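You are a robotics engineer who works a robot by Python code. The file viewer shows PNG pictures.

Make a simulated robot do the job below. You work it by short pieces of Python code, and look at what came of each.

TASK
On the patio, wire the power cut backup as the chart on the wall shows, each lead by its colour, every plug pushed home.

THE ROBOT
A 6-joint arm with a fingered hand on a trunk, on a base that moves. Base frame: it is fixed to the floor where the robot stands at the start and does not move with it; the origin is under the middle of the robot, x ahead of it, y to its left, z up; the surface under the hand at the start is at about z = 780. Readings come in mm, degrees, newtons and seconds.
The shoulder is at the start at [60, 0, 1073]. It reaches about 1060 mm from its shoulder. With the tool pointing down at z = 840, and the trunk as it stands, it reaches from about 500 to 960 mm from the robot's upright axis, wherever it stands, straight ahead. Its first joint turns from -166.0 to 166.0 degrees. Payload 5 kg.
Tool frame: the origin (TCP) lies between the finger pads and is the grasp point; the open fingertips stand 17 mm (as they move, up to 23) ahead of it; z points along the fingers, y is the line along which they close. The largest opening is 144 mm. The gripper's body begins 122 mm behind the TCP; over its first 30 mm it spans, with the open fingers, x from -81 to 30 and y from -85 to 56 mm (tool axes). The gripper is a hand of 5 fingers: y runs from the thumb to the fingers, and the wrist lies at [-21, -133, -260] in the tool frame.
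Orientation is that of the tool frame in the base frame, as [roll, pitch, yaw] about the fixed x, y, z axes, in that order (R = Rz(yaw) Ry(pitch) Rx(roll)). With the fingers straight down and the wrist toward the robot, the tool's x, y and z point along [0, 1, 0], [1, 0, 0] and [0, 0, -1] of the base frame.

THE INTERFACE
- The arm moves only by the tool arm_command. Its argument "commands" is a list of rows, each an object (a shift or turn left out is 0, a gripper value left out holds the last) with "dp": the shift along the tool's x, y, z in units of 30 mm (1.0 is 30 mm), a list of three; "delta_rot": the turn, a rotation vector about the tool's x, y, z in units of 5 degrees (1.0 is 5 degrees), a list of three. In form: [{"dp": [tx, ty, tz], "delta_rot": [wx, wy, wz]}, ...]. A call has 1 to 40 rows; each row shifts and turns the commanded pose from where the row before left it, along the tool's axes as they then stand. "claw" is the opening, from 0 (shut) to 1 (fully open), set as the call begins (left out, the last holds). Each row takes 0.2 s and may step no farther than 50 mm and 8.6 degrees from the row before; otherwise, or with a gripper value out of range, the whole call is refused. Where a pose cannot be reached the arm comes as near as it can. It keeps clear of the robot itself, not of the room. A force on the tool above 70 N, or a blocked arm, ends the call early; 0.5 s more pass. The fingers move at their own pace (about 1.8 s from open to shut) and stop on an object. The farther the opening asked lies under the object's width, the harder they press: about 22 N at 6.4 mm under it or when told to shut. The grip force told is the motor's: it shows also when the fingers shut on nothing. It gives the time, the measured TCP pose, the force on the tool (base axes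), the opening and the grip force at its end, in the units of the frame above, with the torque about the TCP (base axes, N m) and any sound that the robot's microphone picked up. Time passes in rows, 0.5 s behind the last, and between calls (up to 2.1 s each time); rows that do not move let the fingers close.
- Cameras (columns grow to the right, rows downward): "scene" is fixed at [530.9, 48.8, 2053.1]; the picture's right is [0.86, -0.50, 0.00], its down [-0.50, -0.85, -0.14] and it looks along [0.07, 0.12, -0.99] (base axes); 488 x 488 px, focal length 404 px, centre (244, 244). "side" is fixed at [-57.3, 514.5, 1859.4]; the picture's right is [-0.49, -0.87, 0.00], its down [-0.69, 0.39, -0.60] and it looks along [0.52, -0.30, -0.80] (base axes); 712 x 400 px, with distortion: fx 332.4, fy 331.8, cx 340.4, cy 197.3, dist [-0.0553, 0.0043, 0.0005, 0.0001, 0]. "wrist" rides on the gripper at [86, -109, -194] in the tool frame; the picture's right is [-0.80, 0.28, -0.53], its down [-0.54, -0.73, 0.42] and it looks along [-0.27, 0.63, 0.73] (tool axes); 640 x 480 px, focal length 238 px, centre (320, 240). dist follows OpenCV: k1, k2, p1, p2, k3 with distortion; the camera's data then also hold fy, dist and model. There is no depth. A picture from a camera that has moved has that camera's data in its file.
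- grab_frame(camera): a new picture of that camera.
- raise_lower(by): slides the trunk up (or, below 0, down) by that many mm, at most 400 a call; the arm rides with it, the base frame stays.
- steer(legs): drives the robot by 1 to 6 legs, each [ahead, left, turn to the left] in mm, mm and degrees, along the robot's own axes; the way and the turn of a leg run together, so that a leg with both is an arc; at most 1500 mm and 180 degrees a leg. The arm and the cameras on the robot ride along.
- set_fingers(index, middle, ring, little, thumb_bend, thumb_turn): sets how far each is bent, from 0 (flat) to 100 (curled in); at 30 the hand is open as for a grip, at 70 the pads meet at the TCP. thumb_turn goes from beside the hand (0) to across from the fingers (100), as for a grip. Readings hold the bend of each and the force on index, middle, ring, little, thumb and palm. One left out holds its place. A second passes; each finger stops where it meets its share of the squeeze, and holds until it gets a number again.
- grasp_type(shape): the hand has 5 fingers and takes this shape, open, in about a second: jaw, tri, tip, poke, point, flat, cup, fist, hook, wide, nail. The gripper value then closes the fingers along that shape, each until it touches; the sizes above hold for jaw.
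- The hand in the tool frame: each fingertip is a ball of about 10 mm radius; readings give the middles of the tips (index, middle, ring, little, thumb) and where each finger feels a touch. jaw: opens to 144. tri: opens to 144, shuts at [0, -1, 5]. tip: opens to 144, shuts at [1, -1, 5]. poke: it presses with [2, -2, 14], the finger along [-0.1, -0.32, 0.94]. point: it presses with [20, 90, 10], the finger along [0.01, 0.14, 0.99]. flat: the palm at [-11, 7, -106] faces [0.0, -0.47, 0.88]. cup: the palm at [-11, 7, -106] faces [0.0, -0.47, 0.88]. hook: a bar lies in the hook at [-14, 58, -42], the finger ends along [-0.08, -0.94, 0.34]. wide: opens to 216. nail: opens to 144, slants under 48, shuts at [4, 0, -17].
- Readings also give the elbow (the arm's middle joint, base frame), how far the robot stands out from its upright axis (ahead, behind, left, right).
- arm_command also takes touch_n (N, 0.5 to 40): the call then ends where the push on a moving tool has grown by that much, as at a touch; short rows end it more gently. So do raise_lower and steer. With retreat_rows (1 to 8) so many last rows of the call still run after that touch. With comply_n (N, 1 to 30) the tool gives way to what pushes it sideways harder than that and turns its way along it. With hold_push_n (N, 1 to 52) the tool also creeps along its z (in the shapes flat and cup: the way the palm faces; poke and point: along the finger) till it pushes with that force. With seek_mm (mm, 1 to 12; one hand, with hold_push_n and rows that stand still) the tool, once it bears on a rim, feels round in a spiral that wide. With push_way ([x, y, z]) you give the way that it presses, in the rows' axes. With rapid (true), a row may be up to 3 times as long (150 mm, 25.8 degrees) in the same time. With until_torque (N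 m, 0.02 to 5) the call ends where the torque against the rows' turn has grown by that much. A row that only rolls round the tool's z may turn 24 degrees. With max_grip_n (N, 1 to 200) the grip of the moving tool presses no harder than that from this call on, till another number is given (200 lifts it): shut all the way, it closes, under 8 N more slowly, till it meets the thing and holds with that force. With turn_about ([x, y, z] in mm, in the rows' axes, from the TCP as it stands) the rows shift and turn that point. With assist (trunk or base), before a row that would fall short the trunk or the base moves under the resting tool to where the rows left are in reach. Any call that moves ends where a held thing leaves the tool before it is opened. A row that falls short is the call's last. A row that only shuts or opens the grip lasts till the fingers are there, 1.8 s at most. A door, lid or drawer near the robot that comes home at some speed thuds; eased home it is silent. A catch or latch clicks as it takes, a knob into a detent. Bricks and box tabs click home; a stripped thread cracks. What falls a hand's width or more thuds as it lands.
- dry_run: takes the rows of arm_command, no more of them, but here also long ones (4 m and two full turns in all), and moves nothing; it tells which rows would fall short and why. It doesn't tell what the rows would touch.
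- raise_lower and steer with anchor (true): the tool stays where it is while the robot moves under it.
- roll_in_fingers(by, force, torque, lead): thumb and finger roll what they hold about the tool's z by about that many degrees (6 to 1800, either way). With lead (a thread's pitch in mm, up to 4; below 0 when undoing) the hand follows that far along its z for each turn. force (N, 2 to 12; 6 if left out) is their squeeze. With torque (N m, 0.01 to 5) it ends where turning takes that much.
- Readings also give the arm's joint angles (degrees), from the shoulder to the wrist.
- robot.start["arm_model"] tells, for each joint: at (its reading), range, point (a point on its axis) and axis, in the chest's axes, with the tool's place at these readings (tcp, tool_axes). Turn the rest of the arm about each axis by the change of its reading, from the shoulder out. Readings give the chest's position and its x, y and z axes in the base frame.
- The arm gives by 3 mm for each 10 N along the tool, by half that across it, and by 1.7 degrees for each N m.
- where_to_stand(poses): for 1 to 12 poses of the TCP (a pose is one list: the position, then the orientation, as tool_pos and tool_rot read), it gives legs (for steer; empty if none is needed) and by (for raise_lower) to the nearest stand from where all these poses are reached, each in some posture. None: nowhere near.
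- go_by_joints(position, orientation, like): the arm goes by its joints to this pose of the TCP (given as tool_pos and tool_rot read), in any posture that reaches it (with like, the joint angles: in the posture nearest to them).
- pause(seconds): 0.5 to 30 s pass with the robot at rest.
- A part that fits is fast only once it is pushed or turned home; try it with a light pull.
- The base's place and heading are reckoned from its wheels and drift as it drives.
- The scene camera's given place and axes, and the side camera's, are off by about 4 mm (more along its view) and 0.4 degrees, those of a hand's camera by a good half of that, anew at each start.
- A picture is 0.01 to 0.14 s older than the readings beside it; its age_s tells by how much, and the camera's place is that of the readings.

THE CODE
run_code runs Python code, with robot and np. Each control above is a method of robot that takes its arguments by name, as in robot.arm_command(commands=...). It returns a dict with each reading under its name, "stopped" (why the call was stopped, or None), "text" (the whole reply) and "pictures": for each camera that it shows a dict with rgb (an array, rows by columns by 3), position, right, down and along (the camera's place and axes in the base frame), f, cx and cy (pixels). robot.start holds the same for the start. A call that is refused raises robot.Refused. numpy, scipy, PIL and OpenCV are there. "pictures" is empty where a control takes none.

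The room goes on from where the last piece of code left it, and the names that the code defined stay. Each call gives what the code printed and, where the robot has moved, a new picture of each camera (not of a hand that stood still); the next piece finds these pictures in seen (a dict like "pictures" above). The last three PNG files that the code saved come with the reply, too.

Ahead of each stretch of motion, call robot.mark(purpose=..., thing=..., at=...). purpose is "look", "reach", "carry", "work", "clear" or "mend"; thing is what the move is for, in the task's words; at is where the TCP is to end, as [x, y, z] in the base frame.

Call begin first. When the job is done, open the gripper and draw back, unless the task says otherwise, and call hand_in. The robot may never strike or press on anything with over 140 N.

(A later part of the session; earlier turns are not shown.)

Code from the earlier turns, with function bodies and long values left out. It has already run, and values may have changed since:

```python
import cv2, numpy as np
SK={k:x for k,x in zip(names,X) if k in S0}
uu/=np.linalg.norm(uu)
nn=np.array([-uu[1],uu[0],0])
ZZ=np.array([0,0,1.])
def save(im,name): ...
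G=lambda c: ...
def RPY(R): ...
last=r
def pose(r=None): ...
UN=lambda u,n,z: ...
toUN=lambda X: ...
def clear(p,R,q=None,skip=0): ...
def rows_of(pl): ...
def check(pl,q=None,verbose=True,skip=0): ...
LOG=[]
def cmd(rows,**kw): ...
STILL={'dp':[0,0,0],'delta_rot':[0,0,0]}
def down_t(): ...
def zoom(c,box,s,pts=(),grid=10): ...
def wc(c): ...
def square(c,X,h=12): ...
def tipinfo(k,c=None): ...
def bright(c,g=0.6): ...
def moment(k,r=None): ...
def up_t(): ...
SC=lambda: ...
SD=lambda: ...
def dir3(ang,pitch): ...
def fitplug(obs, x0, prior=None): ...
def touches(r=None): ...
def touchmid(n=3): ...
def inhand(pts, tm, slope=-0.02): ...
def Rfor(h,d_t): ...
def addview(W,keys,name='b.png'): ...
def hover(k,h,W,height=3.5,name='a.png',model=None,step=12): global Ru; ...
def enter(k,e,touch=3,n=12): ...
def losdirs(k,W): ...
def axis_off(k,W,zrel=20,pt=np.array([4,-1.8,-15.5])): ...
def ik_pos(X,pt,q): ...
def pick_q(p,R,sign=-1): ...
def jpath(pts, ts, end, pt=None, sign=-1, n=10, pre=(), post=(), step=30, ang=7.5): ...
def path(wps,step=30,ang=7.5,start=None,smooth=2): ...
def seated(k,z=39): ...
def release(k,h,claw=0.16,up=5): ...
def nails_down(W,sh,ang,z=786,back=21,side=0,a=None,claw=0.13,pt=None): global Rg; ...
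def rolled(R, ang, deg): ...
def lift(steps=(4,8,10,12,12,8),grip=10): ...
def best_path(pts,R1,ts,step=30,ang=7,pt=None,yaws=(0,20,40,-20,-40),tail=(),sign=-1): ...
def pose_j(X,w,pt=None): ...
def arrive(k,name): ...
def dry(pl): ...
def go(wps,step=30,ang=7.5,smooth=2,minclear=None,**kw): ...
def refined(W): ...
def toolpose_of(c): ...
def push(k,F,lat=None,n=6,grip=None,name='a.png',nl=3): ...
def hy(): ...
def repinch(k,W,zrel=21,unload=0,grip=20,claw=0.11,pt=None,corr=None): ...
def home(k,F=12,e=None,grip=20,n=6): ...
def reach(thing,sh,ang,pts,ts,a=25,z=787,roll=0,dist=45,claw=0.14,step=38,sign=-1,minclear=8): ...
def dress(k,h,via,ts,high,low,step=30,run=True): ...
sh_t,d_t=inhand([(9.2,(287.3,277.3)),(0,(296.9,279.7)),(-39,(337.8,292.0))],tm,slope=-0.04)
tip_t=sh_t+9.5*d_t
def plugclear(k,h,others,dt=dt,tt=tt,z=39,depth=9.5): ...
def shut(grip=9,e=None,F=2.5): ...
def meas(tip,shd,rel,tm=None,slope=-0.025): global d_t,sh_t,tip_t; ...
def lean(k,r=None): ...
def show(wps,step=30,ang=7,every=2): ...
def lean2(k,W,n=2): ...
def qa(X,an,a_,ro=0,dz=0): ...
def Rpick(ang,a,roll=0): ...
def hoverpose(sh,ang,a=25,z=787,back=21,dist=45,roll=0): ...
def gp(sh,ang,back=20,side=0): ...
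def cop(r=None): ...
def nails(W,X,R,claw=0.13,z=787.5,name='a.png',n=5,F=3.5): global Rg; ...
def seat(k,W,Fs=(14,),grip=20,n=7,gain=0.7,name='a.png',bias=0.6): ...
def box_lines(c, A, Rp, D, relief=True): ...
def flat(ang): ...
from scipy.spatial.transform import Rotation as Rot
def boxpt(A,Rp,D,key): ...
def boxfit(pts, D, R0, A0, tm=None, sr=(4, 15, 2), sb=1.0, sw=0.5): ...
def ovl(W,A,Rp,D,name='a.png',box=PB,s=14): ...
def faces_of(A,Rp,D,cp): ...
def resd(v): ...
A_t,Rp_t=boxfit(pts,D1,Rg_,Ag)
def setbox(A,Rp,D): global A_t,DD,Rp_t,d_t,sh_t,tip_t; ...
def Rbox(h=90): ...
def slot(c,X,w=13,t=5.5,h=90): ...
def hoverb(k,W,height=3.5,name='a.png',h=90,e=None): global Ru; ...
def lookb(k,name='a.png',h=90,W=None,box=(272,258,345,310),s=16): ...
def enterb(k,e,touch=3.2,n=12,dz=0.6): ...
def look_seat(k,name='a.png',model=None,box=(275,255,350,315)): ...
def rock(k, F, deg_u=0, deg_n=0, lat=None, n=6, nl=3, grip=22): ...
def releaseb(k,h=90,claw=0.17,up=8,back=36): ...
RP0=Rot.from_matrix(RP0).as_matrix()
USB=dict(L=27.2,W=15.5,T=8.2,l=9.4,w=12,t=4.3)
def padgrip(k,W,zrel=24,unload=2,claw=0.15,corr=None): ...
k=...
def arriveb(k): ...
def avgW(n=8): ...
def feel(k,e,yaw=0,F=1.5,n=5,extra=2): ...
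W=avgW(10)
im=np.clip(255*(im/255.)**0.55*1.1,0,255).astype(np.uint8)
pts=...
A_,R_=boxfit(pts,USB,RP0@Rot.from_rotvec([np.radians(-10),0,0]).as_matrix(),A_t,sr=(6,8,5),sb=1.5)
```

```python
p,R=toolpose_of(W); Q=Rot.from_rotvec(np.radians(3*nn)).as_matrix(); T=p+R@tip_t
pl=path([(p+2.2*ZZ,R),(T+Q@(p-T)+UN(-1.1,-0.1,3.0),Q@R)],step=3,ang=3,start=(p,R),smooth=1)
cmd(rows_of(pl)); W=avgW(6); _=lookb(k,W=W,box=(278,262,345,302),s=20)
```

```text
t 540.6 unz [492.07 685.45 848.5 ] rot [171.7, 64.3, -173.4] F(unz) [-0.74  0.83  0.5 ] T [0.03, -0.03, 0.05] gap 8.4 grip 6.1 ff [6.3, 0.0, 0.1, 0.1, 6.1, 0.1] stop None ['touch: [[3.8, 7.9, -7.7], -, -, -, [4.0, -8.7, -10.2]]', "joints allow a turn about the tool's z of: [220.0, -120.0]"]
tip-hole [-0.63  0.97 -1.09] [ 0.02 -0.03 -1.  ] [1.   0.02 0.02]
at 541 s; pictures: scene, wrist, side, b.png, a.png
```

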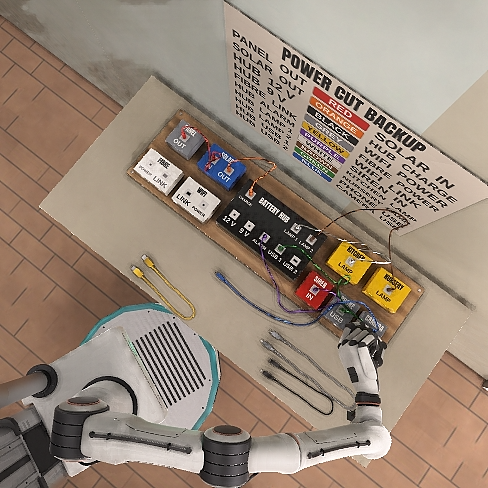

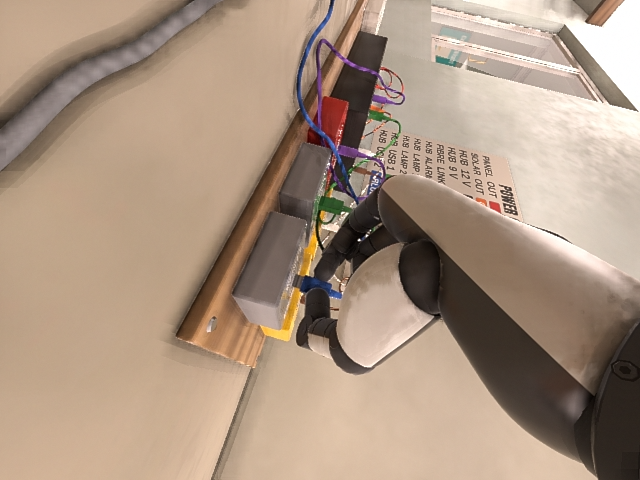

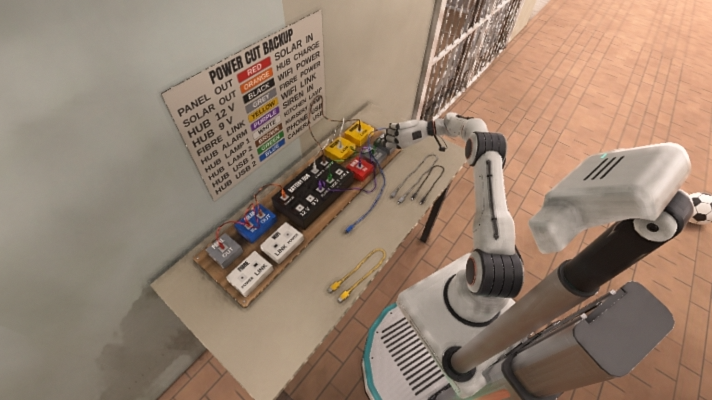

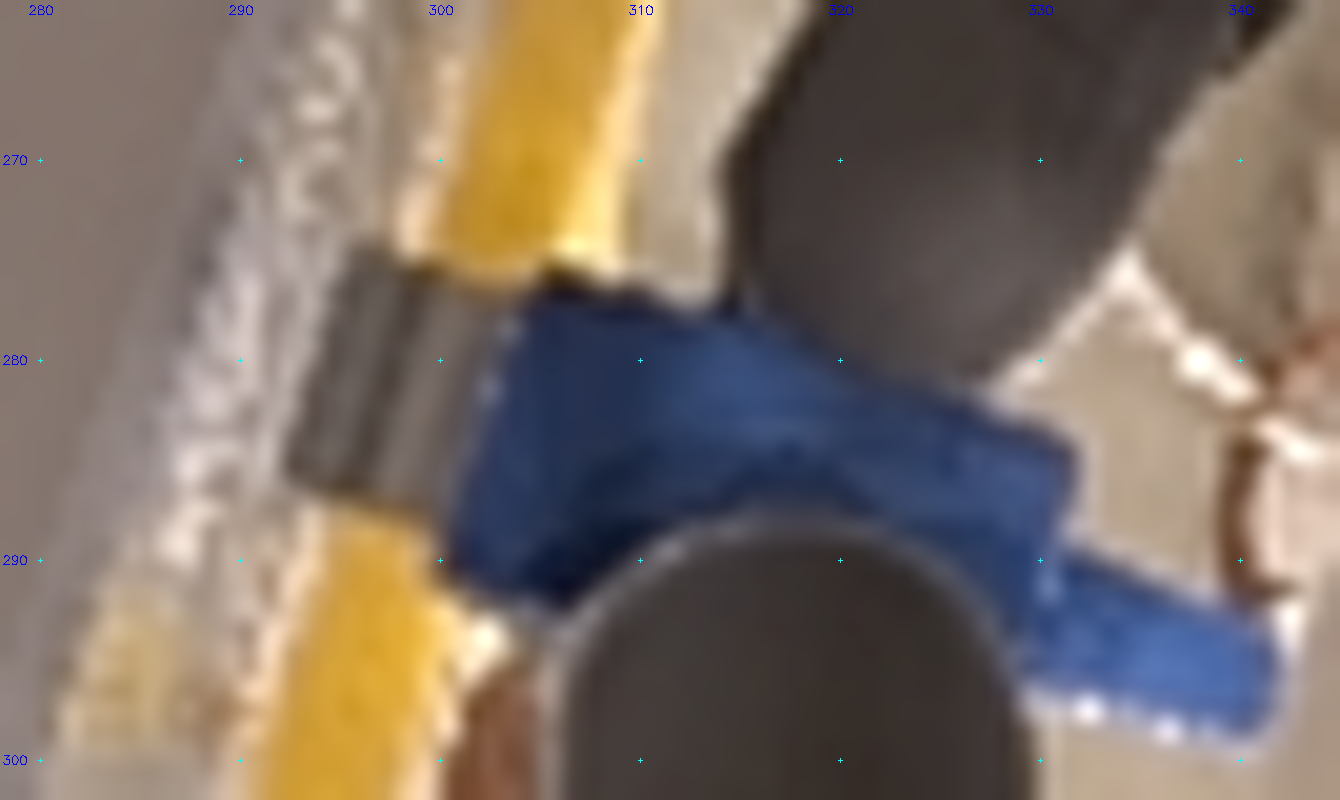

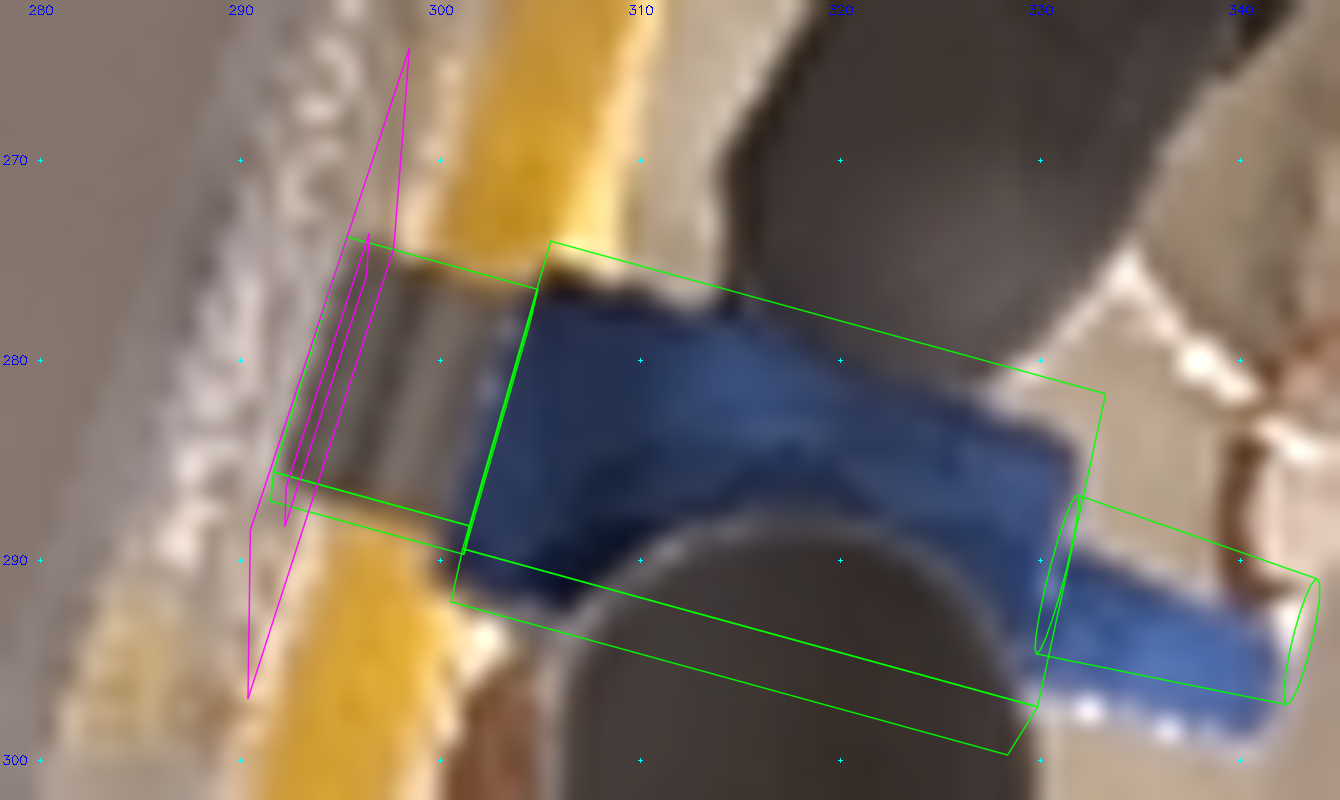

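```python
im=zoom(W,(286,268,346,304),24); im=np.clip(255*(im/255.)**0.55*1.1,0,255).astype(np.uint8); save(im,'c.png')
pts=[(('tip',-1,1),(295.7,273.9)),(('tip',1,1),(291.8,285.8)),(('front',-1,1),(305,274.7)),(('front',1,1),(299.8,290.2)),(('rear',-1,1),(332.2,284.0)),(('rel',0,0),(341,295.7))]
A_,R_=boxfit(pts,USB,RP0@Rot.from_rotvec([np.radians(-23),0,0]).as_matrix(),A_t,sr=(4,8,5),sb=1.0); setbox(A_,R_,USB); _=lookb(k,W=W,box=(278,262,345,302),s=20)
print('thumb top edge',boxpt(A_t,Rp_t,USB,('front',1,1))-15*Rp_t[:,0],'index bottom edge',boxpt(A_t,Rp_t,USB,('front',-1,-1))-15*Rp_t[:,0],'index top',boxpt(A_t,Rp_t,USB,('front',-1,1))-15*Rp_t[:,0])
print(last['fingertips'],lean2(k,W,1))
```

```text
A [16.44 -0.93 -3.49] d [ 0.95 -0.07  0.32] pitch 18.6 w [-0.17 -0.95  0.28] drot [ 1.21 -5.42  2.34] sig [0.45 0.6  1.   3.2  2.4  0.59] grip in plug [-13.63   0.04   1.24] 
res [-1.37 -0.9  -2.09 -0.06  1.   -0.22  0.98  0.94  0.95 -0.65  0.61  0.79  0.08  1.24  0.3  -0.68  0.47]
tip-hole [-0.79  0.57 -1.61] [-0.01 -0.12 -0.99] [ 0.98  0.2  -0.03]
thumb top edge [ 2.14 -8.5  -9.8 ] index bottom edge [ 2.39  8.76 -6.75] index top [  4.7    6.14 -14.17]
[[4.4, 15.0, -14.7], [-12.0, -3.6, -84.1], [-35.5, -6.4, -93.1], [-52.2, -8.1, -100.2], [3.0, -16.6, -18.1]] [-0.35  2.11 21.4 ]
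at 541 s; pictures: c.png, b.png, a.png
```

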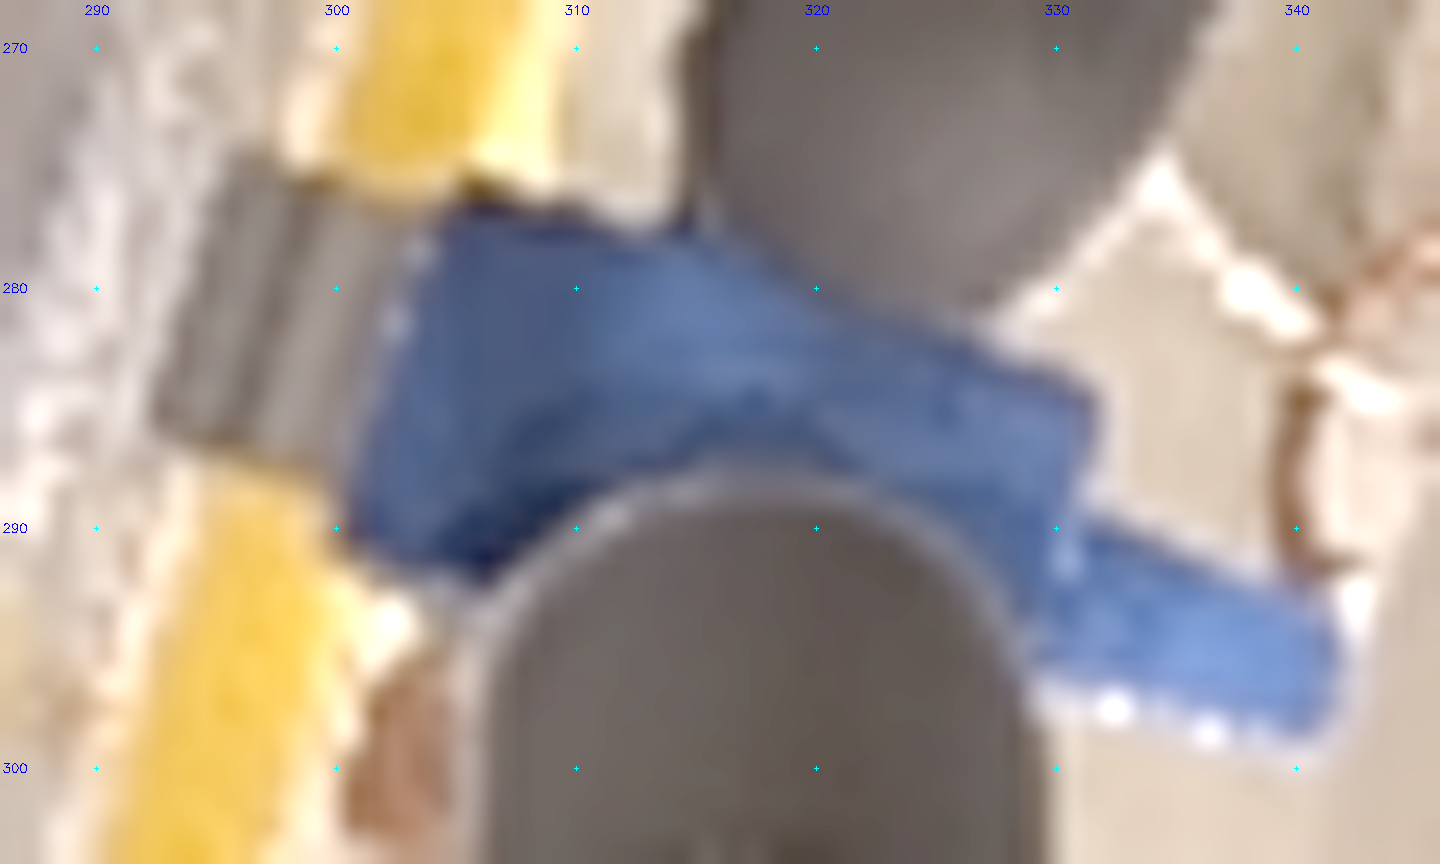

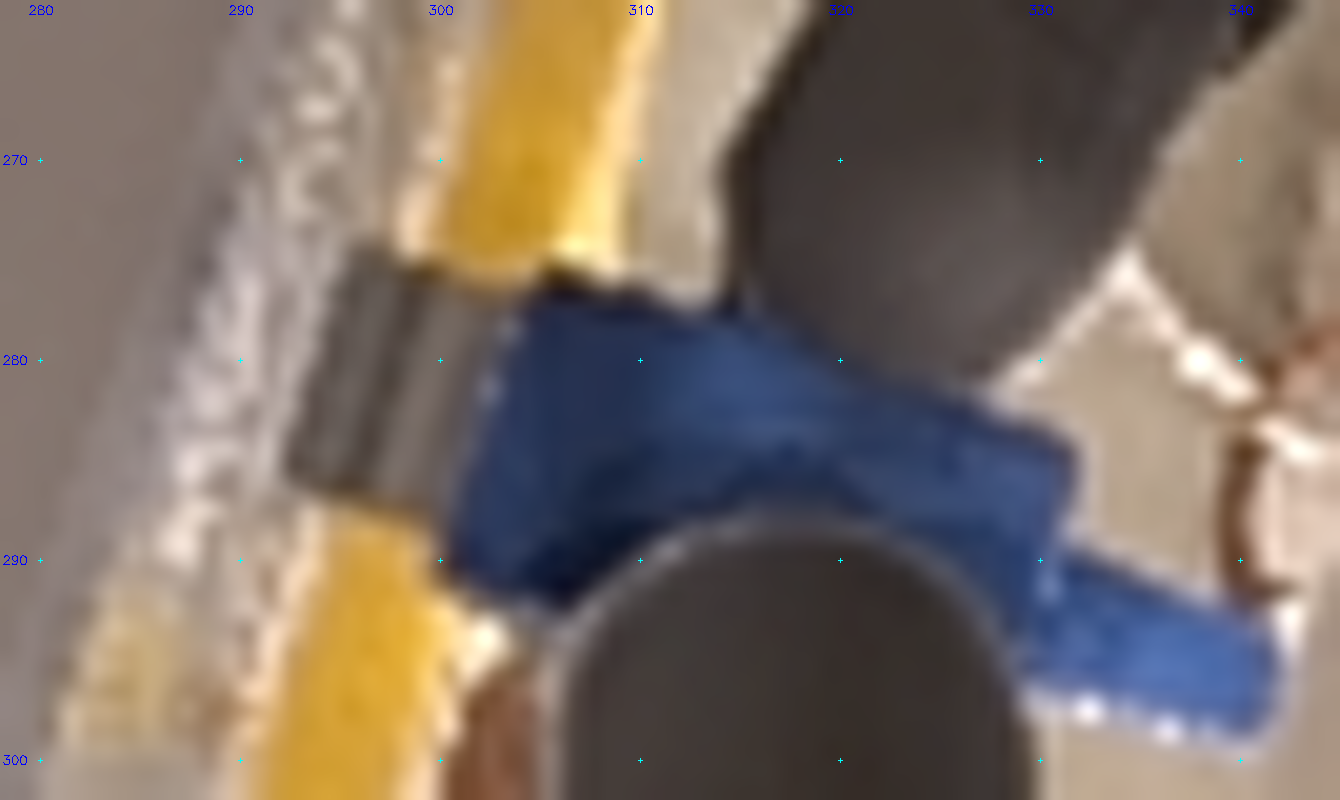

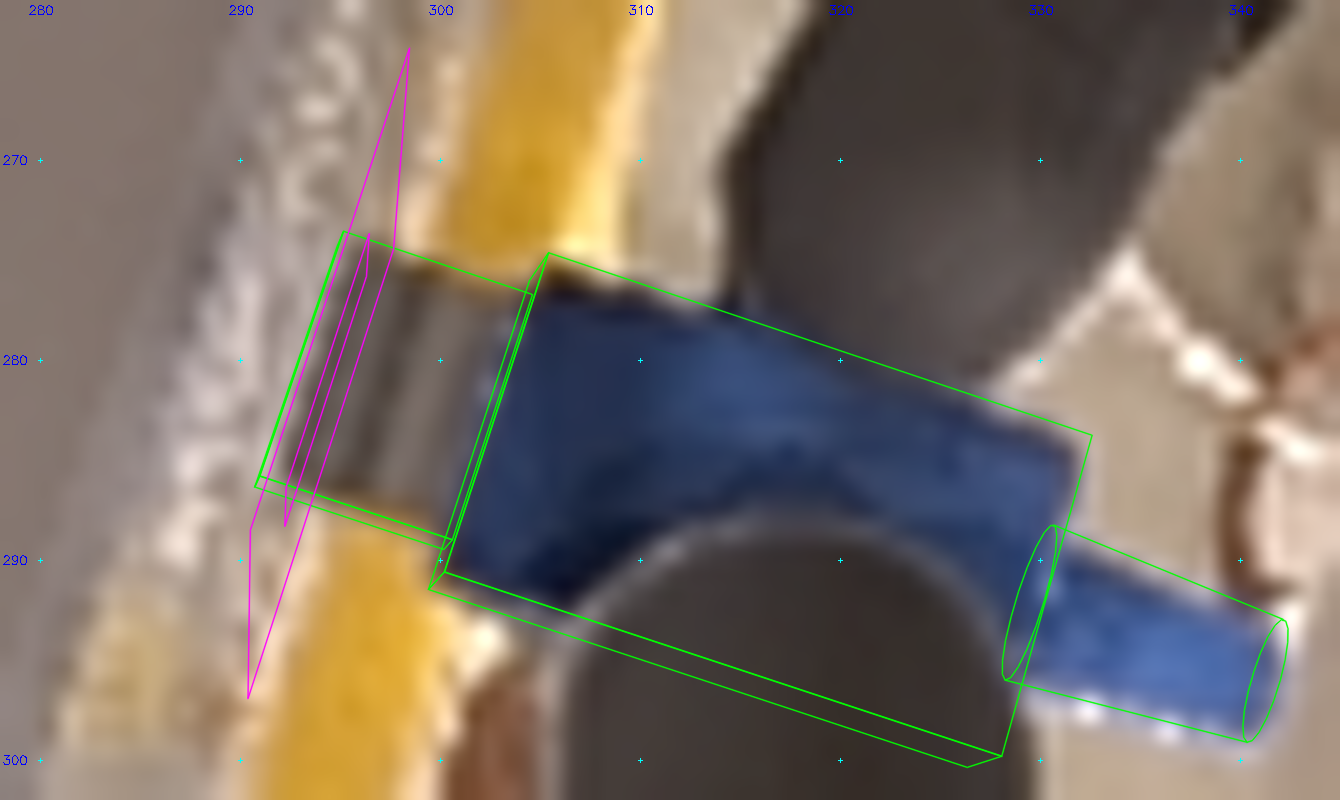

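```python
p,R=pose(); T=p+R@tip_t; pl=[]
for f in np.linspace(0,1,6):
    Q=Rot.from_rotvec(np.radians(5*f)*uu).as_matrix()@Rot.from_rotvec(np.radians(-11*f)*ZZ).as_matrix(); pl.append((T+Q@(p-T)+UN(0.6,-0.2,0)*f,Q@R))
print(toUN(pl[-1][1]@d_t),toUN(pl[-1][1]@Rp_t[:,1]),clear(pl[-1][0]-8*ZZ,pl[-1][1],skip=2))
cmd(rows_of(pl)+[STILL]*2,hold_push_n=2.5,push_way=down_t()); W=avgW(6); _=lookb(k,W=W,box=(278,262,345,302),s=20)
```

```text
[-0.03 -0.03 -1.  ] [ 1.    0.01 -0.03] (6.0, 5)
t 542.2 unz [495.55 683.1  848.9 ] rot [165.4, 69.0, 169.6] F(unz) [0.53 1.62 3.4 ] T [-0.03, -0.02, -0.04] gap 5.3 grip 14.2 ff [16.1, 0.1, 0.0, 0.1, 13.4, 0.0] stop None ['mean force: [3.03, 0.88, 2.95]', 'touch: [[5.9, 6.9, -9.3], -, -, -, [6.1, -9.3, -7.0]]', "joints allow a turn about the tool's z of: [220.0, -110.0]"]
tip-hole [ 0.62  0.5  -1.77] [-0.03 -0.02 -1.  ] [ 1.    0.01 -0.03]
at 542 s; pictures: scene, wrist, side, b.png, a.png
```

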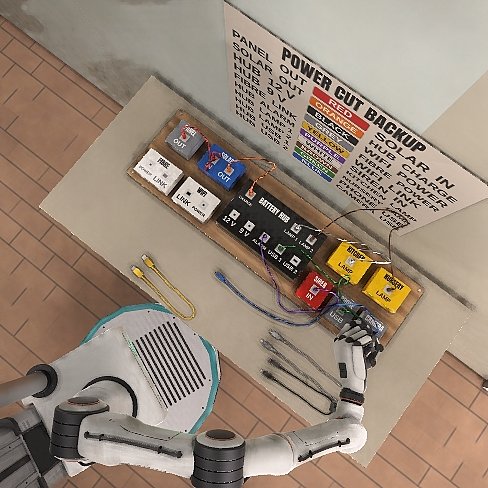

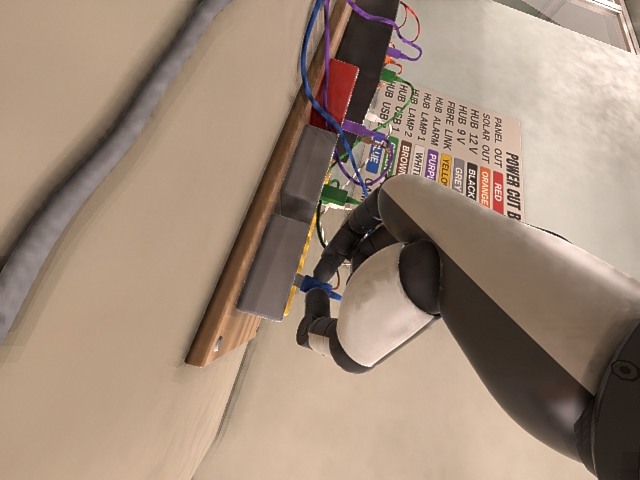

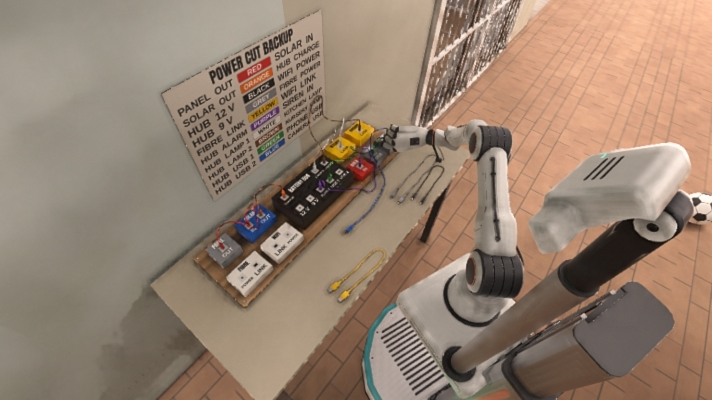

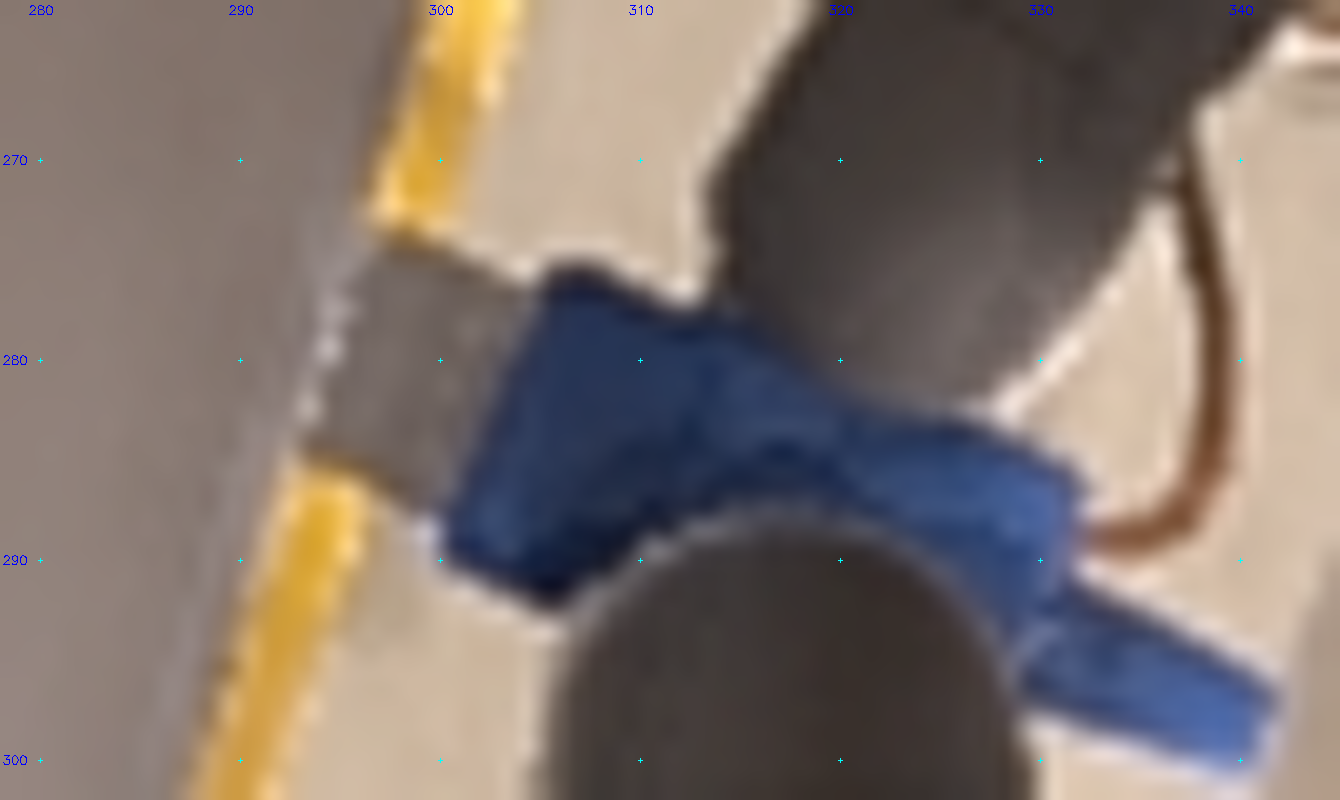

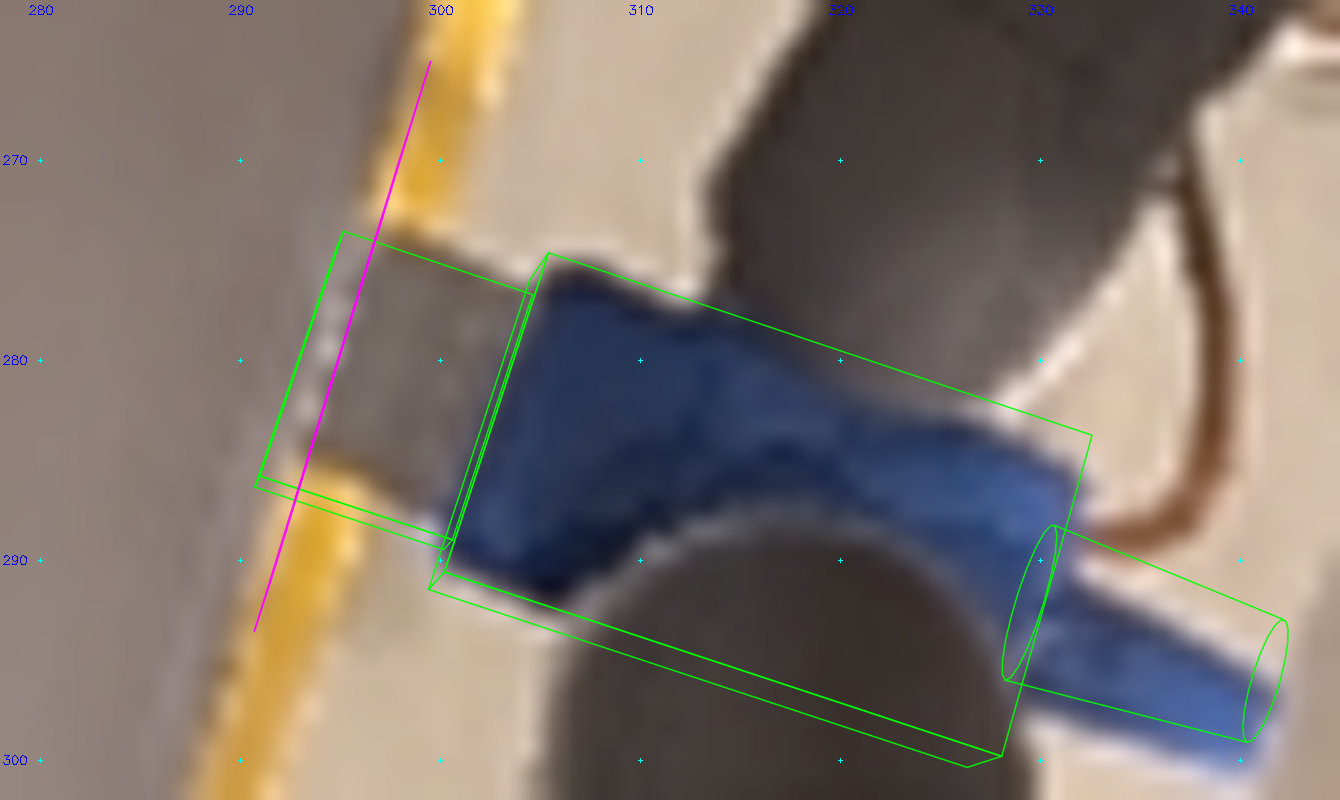

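```python
im=zoom(W,(286,268,346,304),24); im=np.clip(255*(im/255.)**0.55*1.1,0,255).astype(np.uint8); save(im,'c.png')
p,R=toolpose_of(W); t=touches(LOG[-1]); print('index',toUN(p+R@np.array(t[0])-SK[k]),'thumb',toUN(p+R@np.array(t[4])-SK[k]),last['fingertips'], 'cam',toUN(wc(W)['position']-SK[k]))
for i in (0,4): print(toUN(p+R@np.array(last['fingertips'][i])-SK[k]))
pts=[(('front',-1,1),(305.6,274.6)),(('front',1,1),(299.7,289.6)),(('rear',-1,1),(332.5,285.7)),(('rel',0,0),(340.7,298.8))]
for r0 in (-15,-28,-40):
    A_,R_=boxfit(pts,USB,RP0@Rot.from_rotvec([np.radians(r0),0,0]).as_matrix(),A_t,sr=(4,10,6),sb=1.5); print('tip',toUN(p+R@(A_+9.4*R_[:,0])-SK[k]),toUN(R@R_[:,0]),toUN(R@R_[:,1]))
sd=G('side'); save(zoom(sd,(360,110,420,165),18),'b.png')
```

```text
index [-6.04  1.18 20.19] thumb [ 9.84 -1.91 17.74] [[4.3, 13.3, -15.3], [-11.8, -3.3, -83.1], [-35.5, -6.4, -93.1], [-52.2, -8.1, -100.2], [2.4, -15.6, -17.0]] cam [  37.11 -225.33   -0.45]
[-13.38  -1.72  24.35]
[ 13.84 -11.76  24.11]
A [16.61 -1.15 -3.71] d [0.94 0.01 0.33] pitch 19.5 w [-0.06 -0.98  0.2 ] drot [ 0.28 -3.3  -1.4 ] sig [0.58 0.69 1.21 3.23 2.74 0.93] grip in plug [-11.49  -0.22   0.62] 
res [ 0.47 -0.13 -0.24  0.19 -0.07 -0.54 -0.02  0.16 -0.43  0.42  0.07 -0.33 -0.23]
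tip [ 0.06  0.55 -1.83] [-0.1   0.02 -0.99] [ 0.99 -0.11 -0.1 ]
A [16.74 -0.56 -3.9 ] d [0.94 0.03 0.33] pitch 19.5 w [-0.11 -0.92  0.37] drot [ 2.53 -2.54 -2.8 ] sig [0.69 0.84 1.4  3.48 3.16 0.67] grip in plug [-11.56   0.15   0.51] 
res [ 0.7  -0.58 -1.11  0.9   0.32  0.05  0.04 -0.21  0.3   0.34  0.63 -0.25 -0.47]
tip [-0.7   0.58 -1.82] [-0.12  0.02 -0.99] [ 0.99  0.07 -0.11]
A [16.25  0.8  -2.98] d [0.92 0.06 0.38] pitch 22.2 w [-0.16 -0.83  0.54] drot [ 3.15  1.54 -3.51] sig [0.71 0.85 1.3  3.35 3.63 0.71] grip in plug [-11.55   0.53   1.46] 
res [ 0.39 -0.41 -1.47  0.65  0.07  1.09  0.7  -0.63  1.06  0.97  0.79  0.15 -0.59]
tip [-1.86  2.51 -1.5 ] [-0.14  0.08 -0.99] [ 0.96  0.27 -0.11]
at 542 s; pictures: c.png, b.png
```

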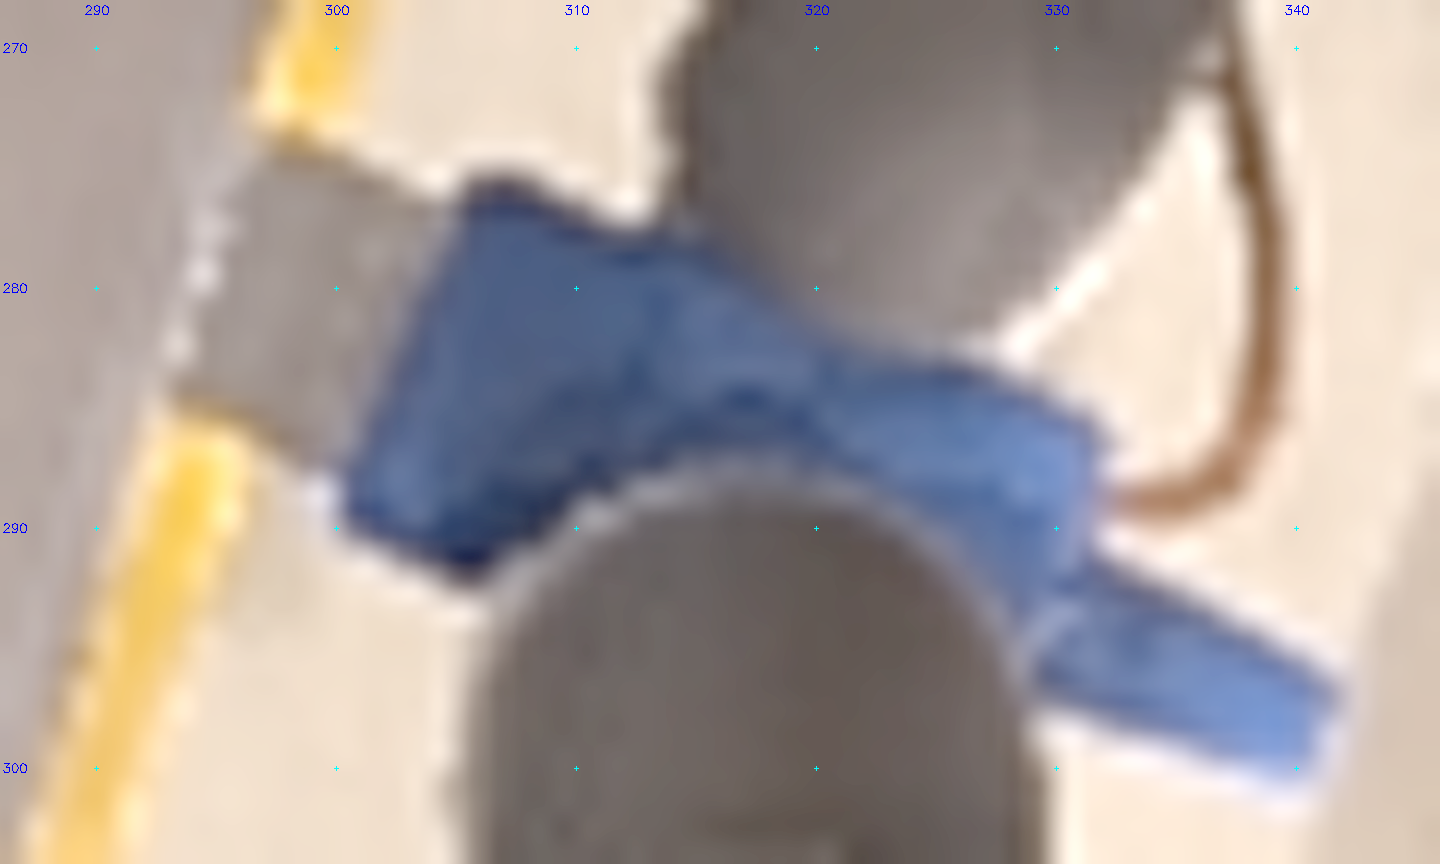

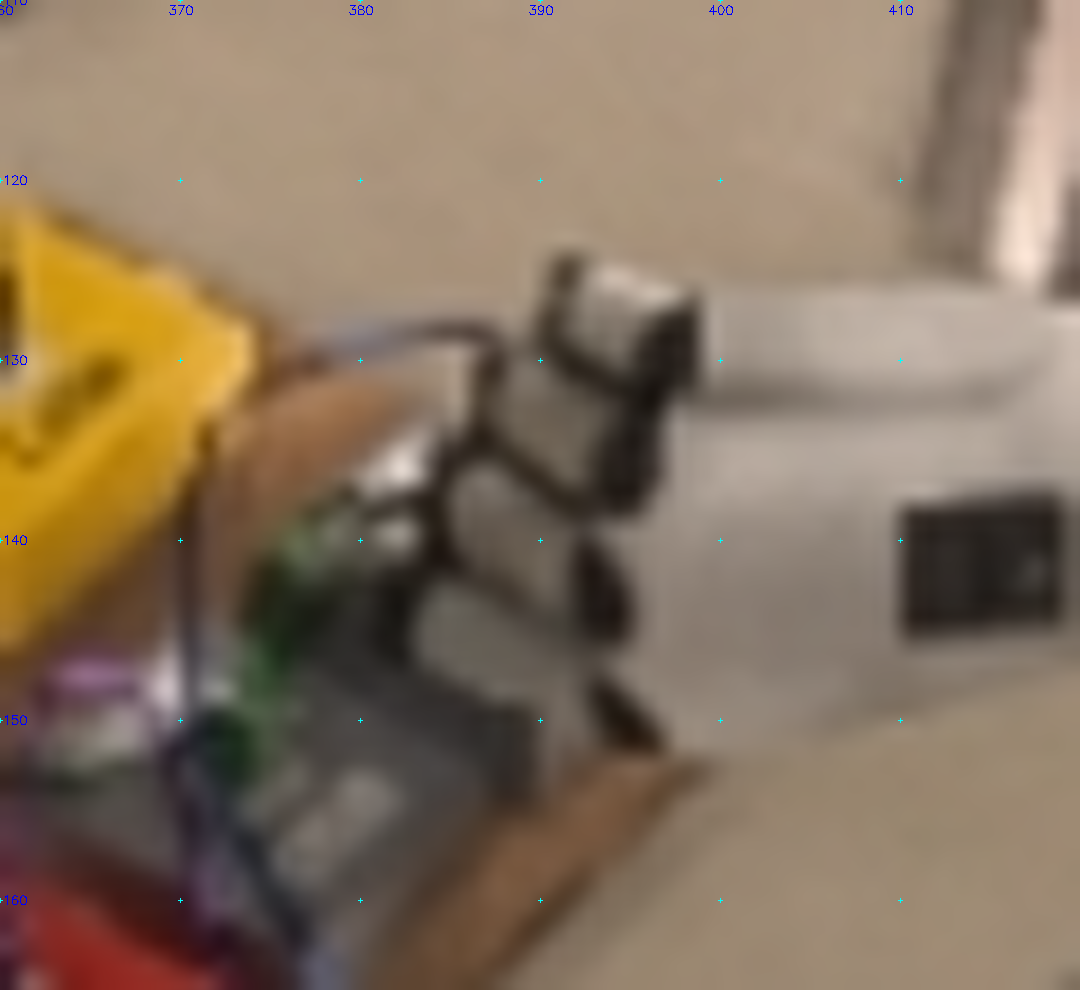

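```python
W=rock(k,6,-4.5,1.5,UN(0,0,0),n=5,nl=3,grip=15)
```

```text
t 543.4 unz [492.95 681.98 849.1 ] rot [178.6, 69.7, -177.9] F(unz) [-2.06  0.5   6.5 ] T [0.04, 0.06, -0.05] gap 4.4 grip 14.6 ff [18.8, 0.1, 0.0, 0.0, 13.9, 0.0] stop None ['mean force: [2.52, 0.68, 5.11]', 'touch: [[4.8, 6.8, -8.7], -, -, -, [4.2, -8.5, -7.3]]', "joints allow a turn about the tool's z of: [230.0, -100.0]"]
lean [ 0.37 -0.24 20.12] [4.3, 13.3, -15.3] [1.6, -14.4, -16.4]
at 543 s; pictures: scene, wrist, side, a.png
```

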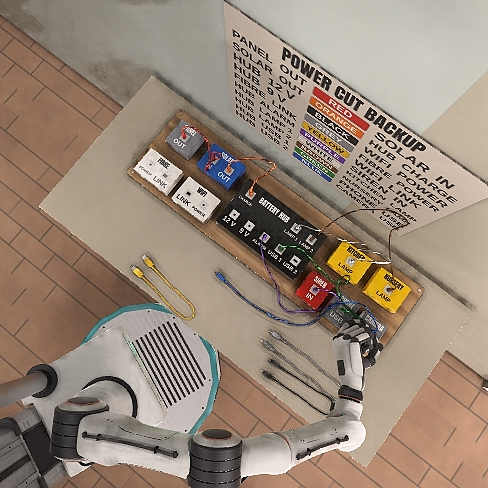

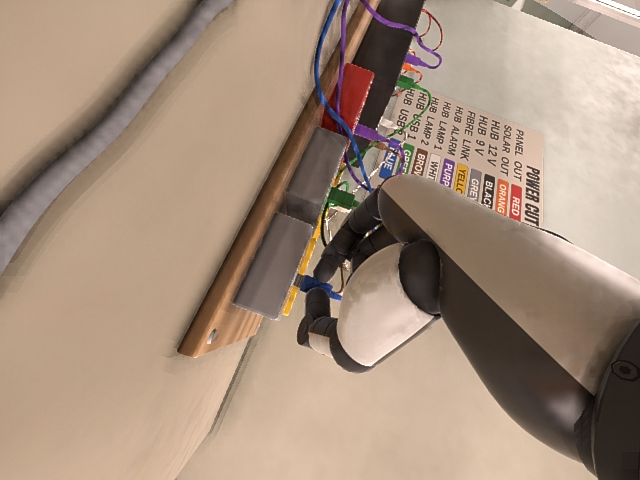

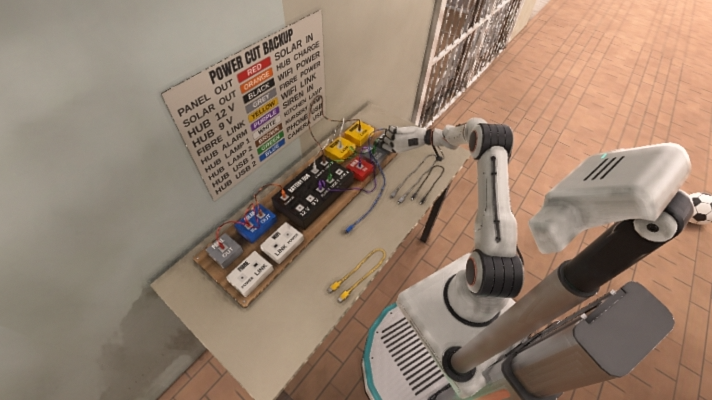

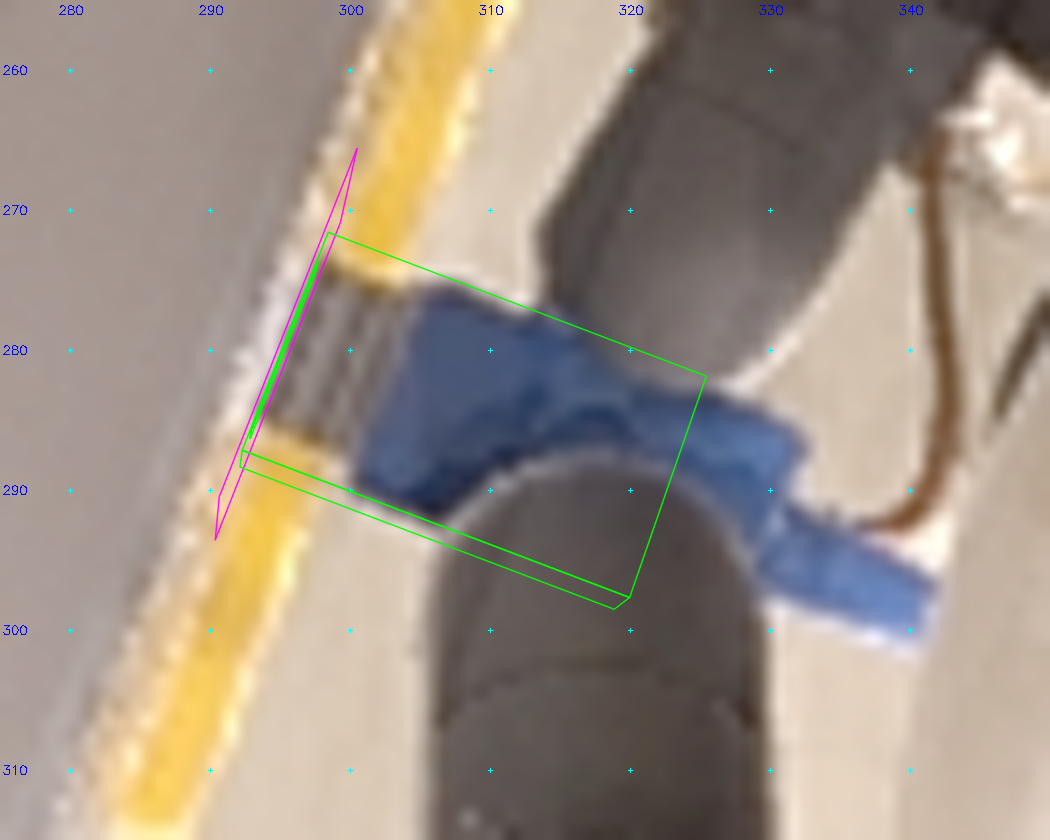

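```python
p,R=pose(); T=SK[k]; pl=[]
for f in np.linspace(0,1,5):
    Q=Rot.from_rotvec(np.radians(14*f)*ZZ).as_matrix(); pl.append((T+Q@(p-T)+UN(0.2,0.3,0)*f,Q@R))
cmd(rows_of(pl)+[STILL]*2,hold_push_n=6.5,push_way=down_t(),claw=0.0,max_grip_n=17); W=look_seat(k)
p,R=toolpose_of(W); t=touches(LOG[-1]); print('index',toUN(p+R@np.array(t[0])-SK[k]),'thumb',toUN(p+R@np.array(t[4])-SK[k]),toUN(R[:,1]))
```

```text
t 544.8 unz [492.66 684.78 849.4 ] rot [178.5, 69.7, -164.1] F(unz) [-1.1   1.84  8.7 ] T [0.05, 0.06, -0.11] gap 3.9 grip 17.4 ff [21.3, 0.0, 0.0, 0.0, 19.1, 0.1] stop None ['mean force: [1.08, 1.84, 8.09]', 'touch: [[5.9, 7.4, -9.0], -, -, -, [1.6, -7.5, -7.0]]', "joints allow a turn about the tool's z of: [220.0, -110.0]"]
index [-7.55  0.77 19.66] thumb [ 7.6   2.98 22.87] [-1.    0.08  0.01]
at 545 s; pictures: scene, wrist, side, a.png
```

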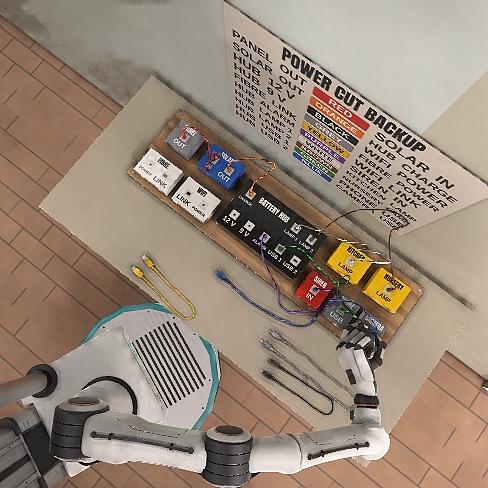

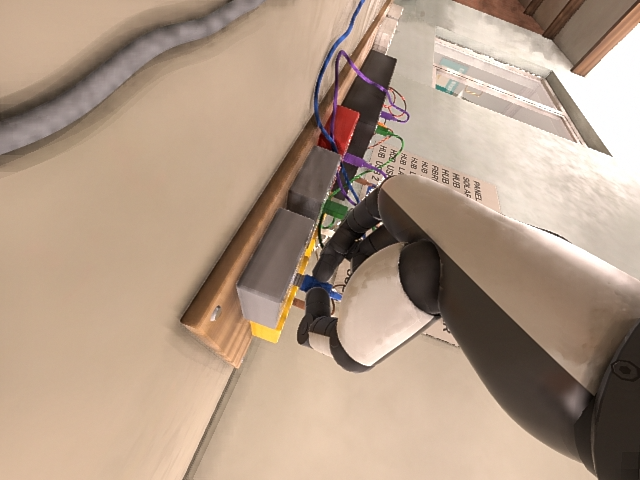

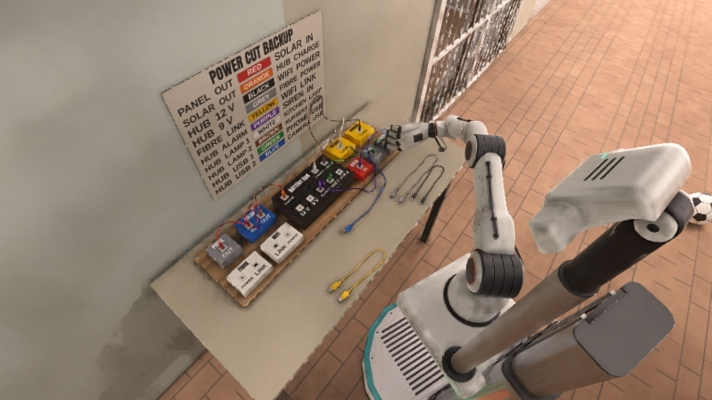

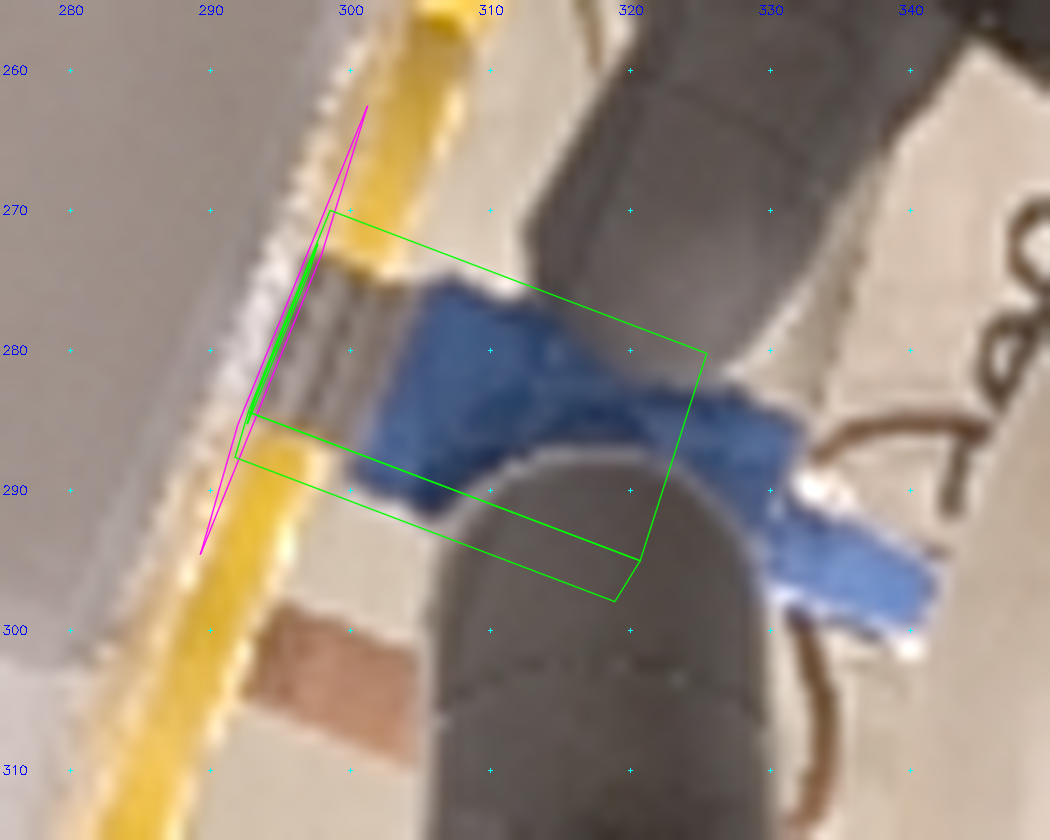

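```python
p,R=toolpose_of(W); cp=toUN(wc(W)['position']-SK[k]); az=np.degrees(np.arctan2(cp[0],-cp[1])); print(cp,az)
T=SK[k]+UN(0,0.5,0); pl=[]
for f in np.linspace(0,1,8):
    Q=Rot.from_rotvec(np.radians(-(az+1)*f)*ZZ).as_matrix(); pl.append((T+Q@(p-T)+UN(-0.3,-1.2,0)*min(1,2*f),Q@R))
check(pl,skip=2)
cmd(rows_of(pl)+[STILL]*2,hold_push_n=4,push_way=down_t()); W=look_seat(k)
p,R=toolpose_of(W); t=touches(LOG[-1]); print('index',toUN(p+R@np.array(t[0])-SK[k]),'thumb',toUN(p+R@np.array(t[4])-SK[k]),toUN(R[:,1]))
```

```text
[  90.92 -208.96    7.93] 23.513638310612237
rows 7 ik True margin 49 jump 6 |j6|min 72 clear (14.0, 2) end [ 32.  53.  88. -59. -72. -17.]
t 547.5 unz [495.05 683.19 848.4 ] rot [179.8, 69.8, 173.0] F(unz) [1.03 3.68 3.8 ] T [-0.01, -0.02, -0.03] gap 2.5 grip 16.7 ff [22.3, 0.0, 0.0, 0.0, 19.5, 0.1] stop None ['mean force: [4.02, 0.53, 2.66]', 'touch: [[5.8, 6.9, -9.0], -, -, -, [4.8, -9.4, -5.6]]', "joints allow a turn about the tool's z of: [240.0, -90.0]"]
index [-7.09  2.98 18.25] thumb [ 8.91 -1.71 17.98] [-0.88  0.48  0.  ]
at 547 s; pictures: scene, wrist, side, a.png
```

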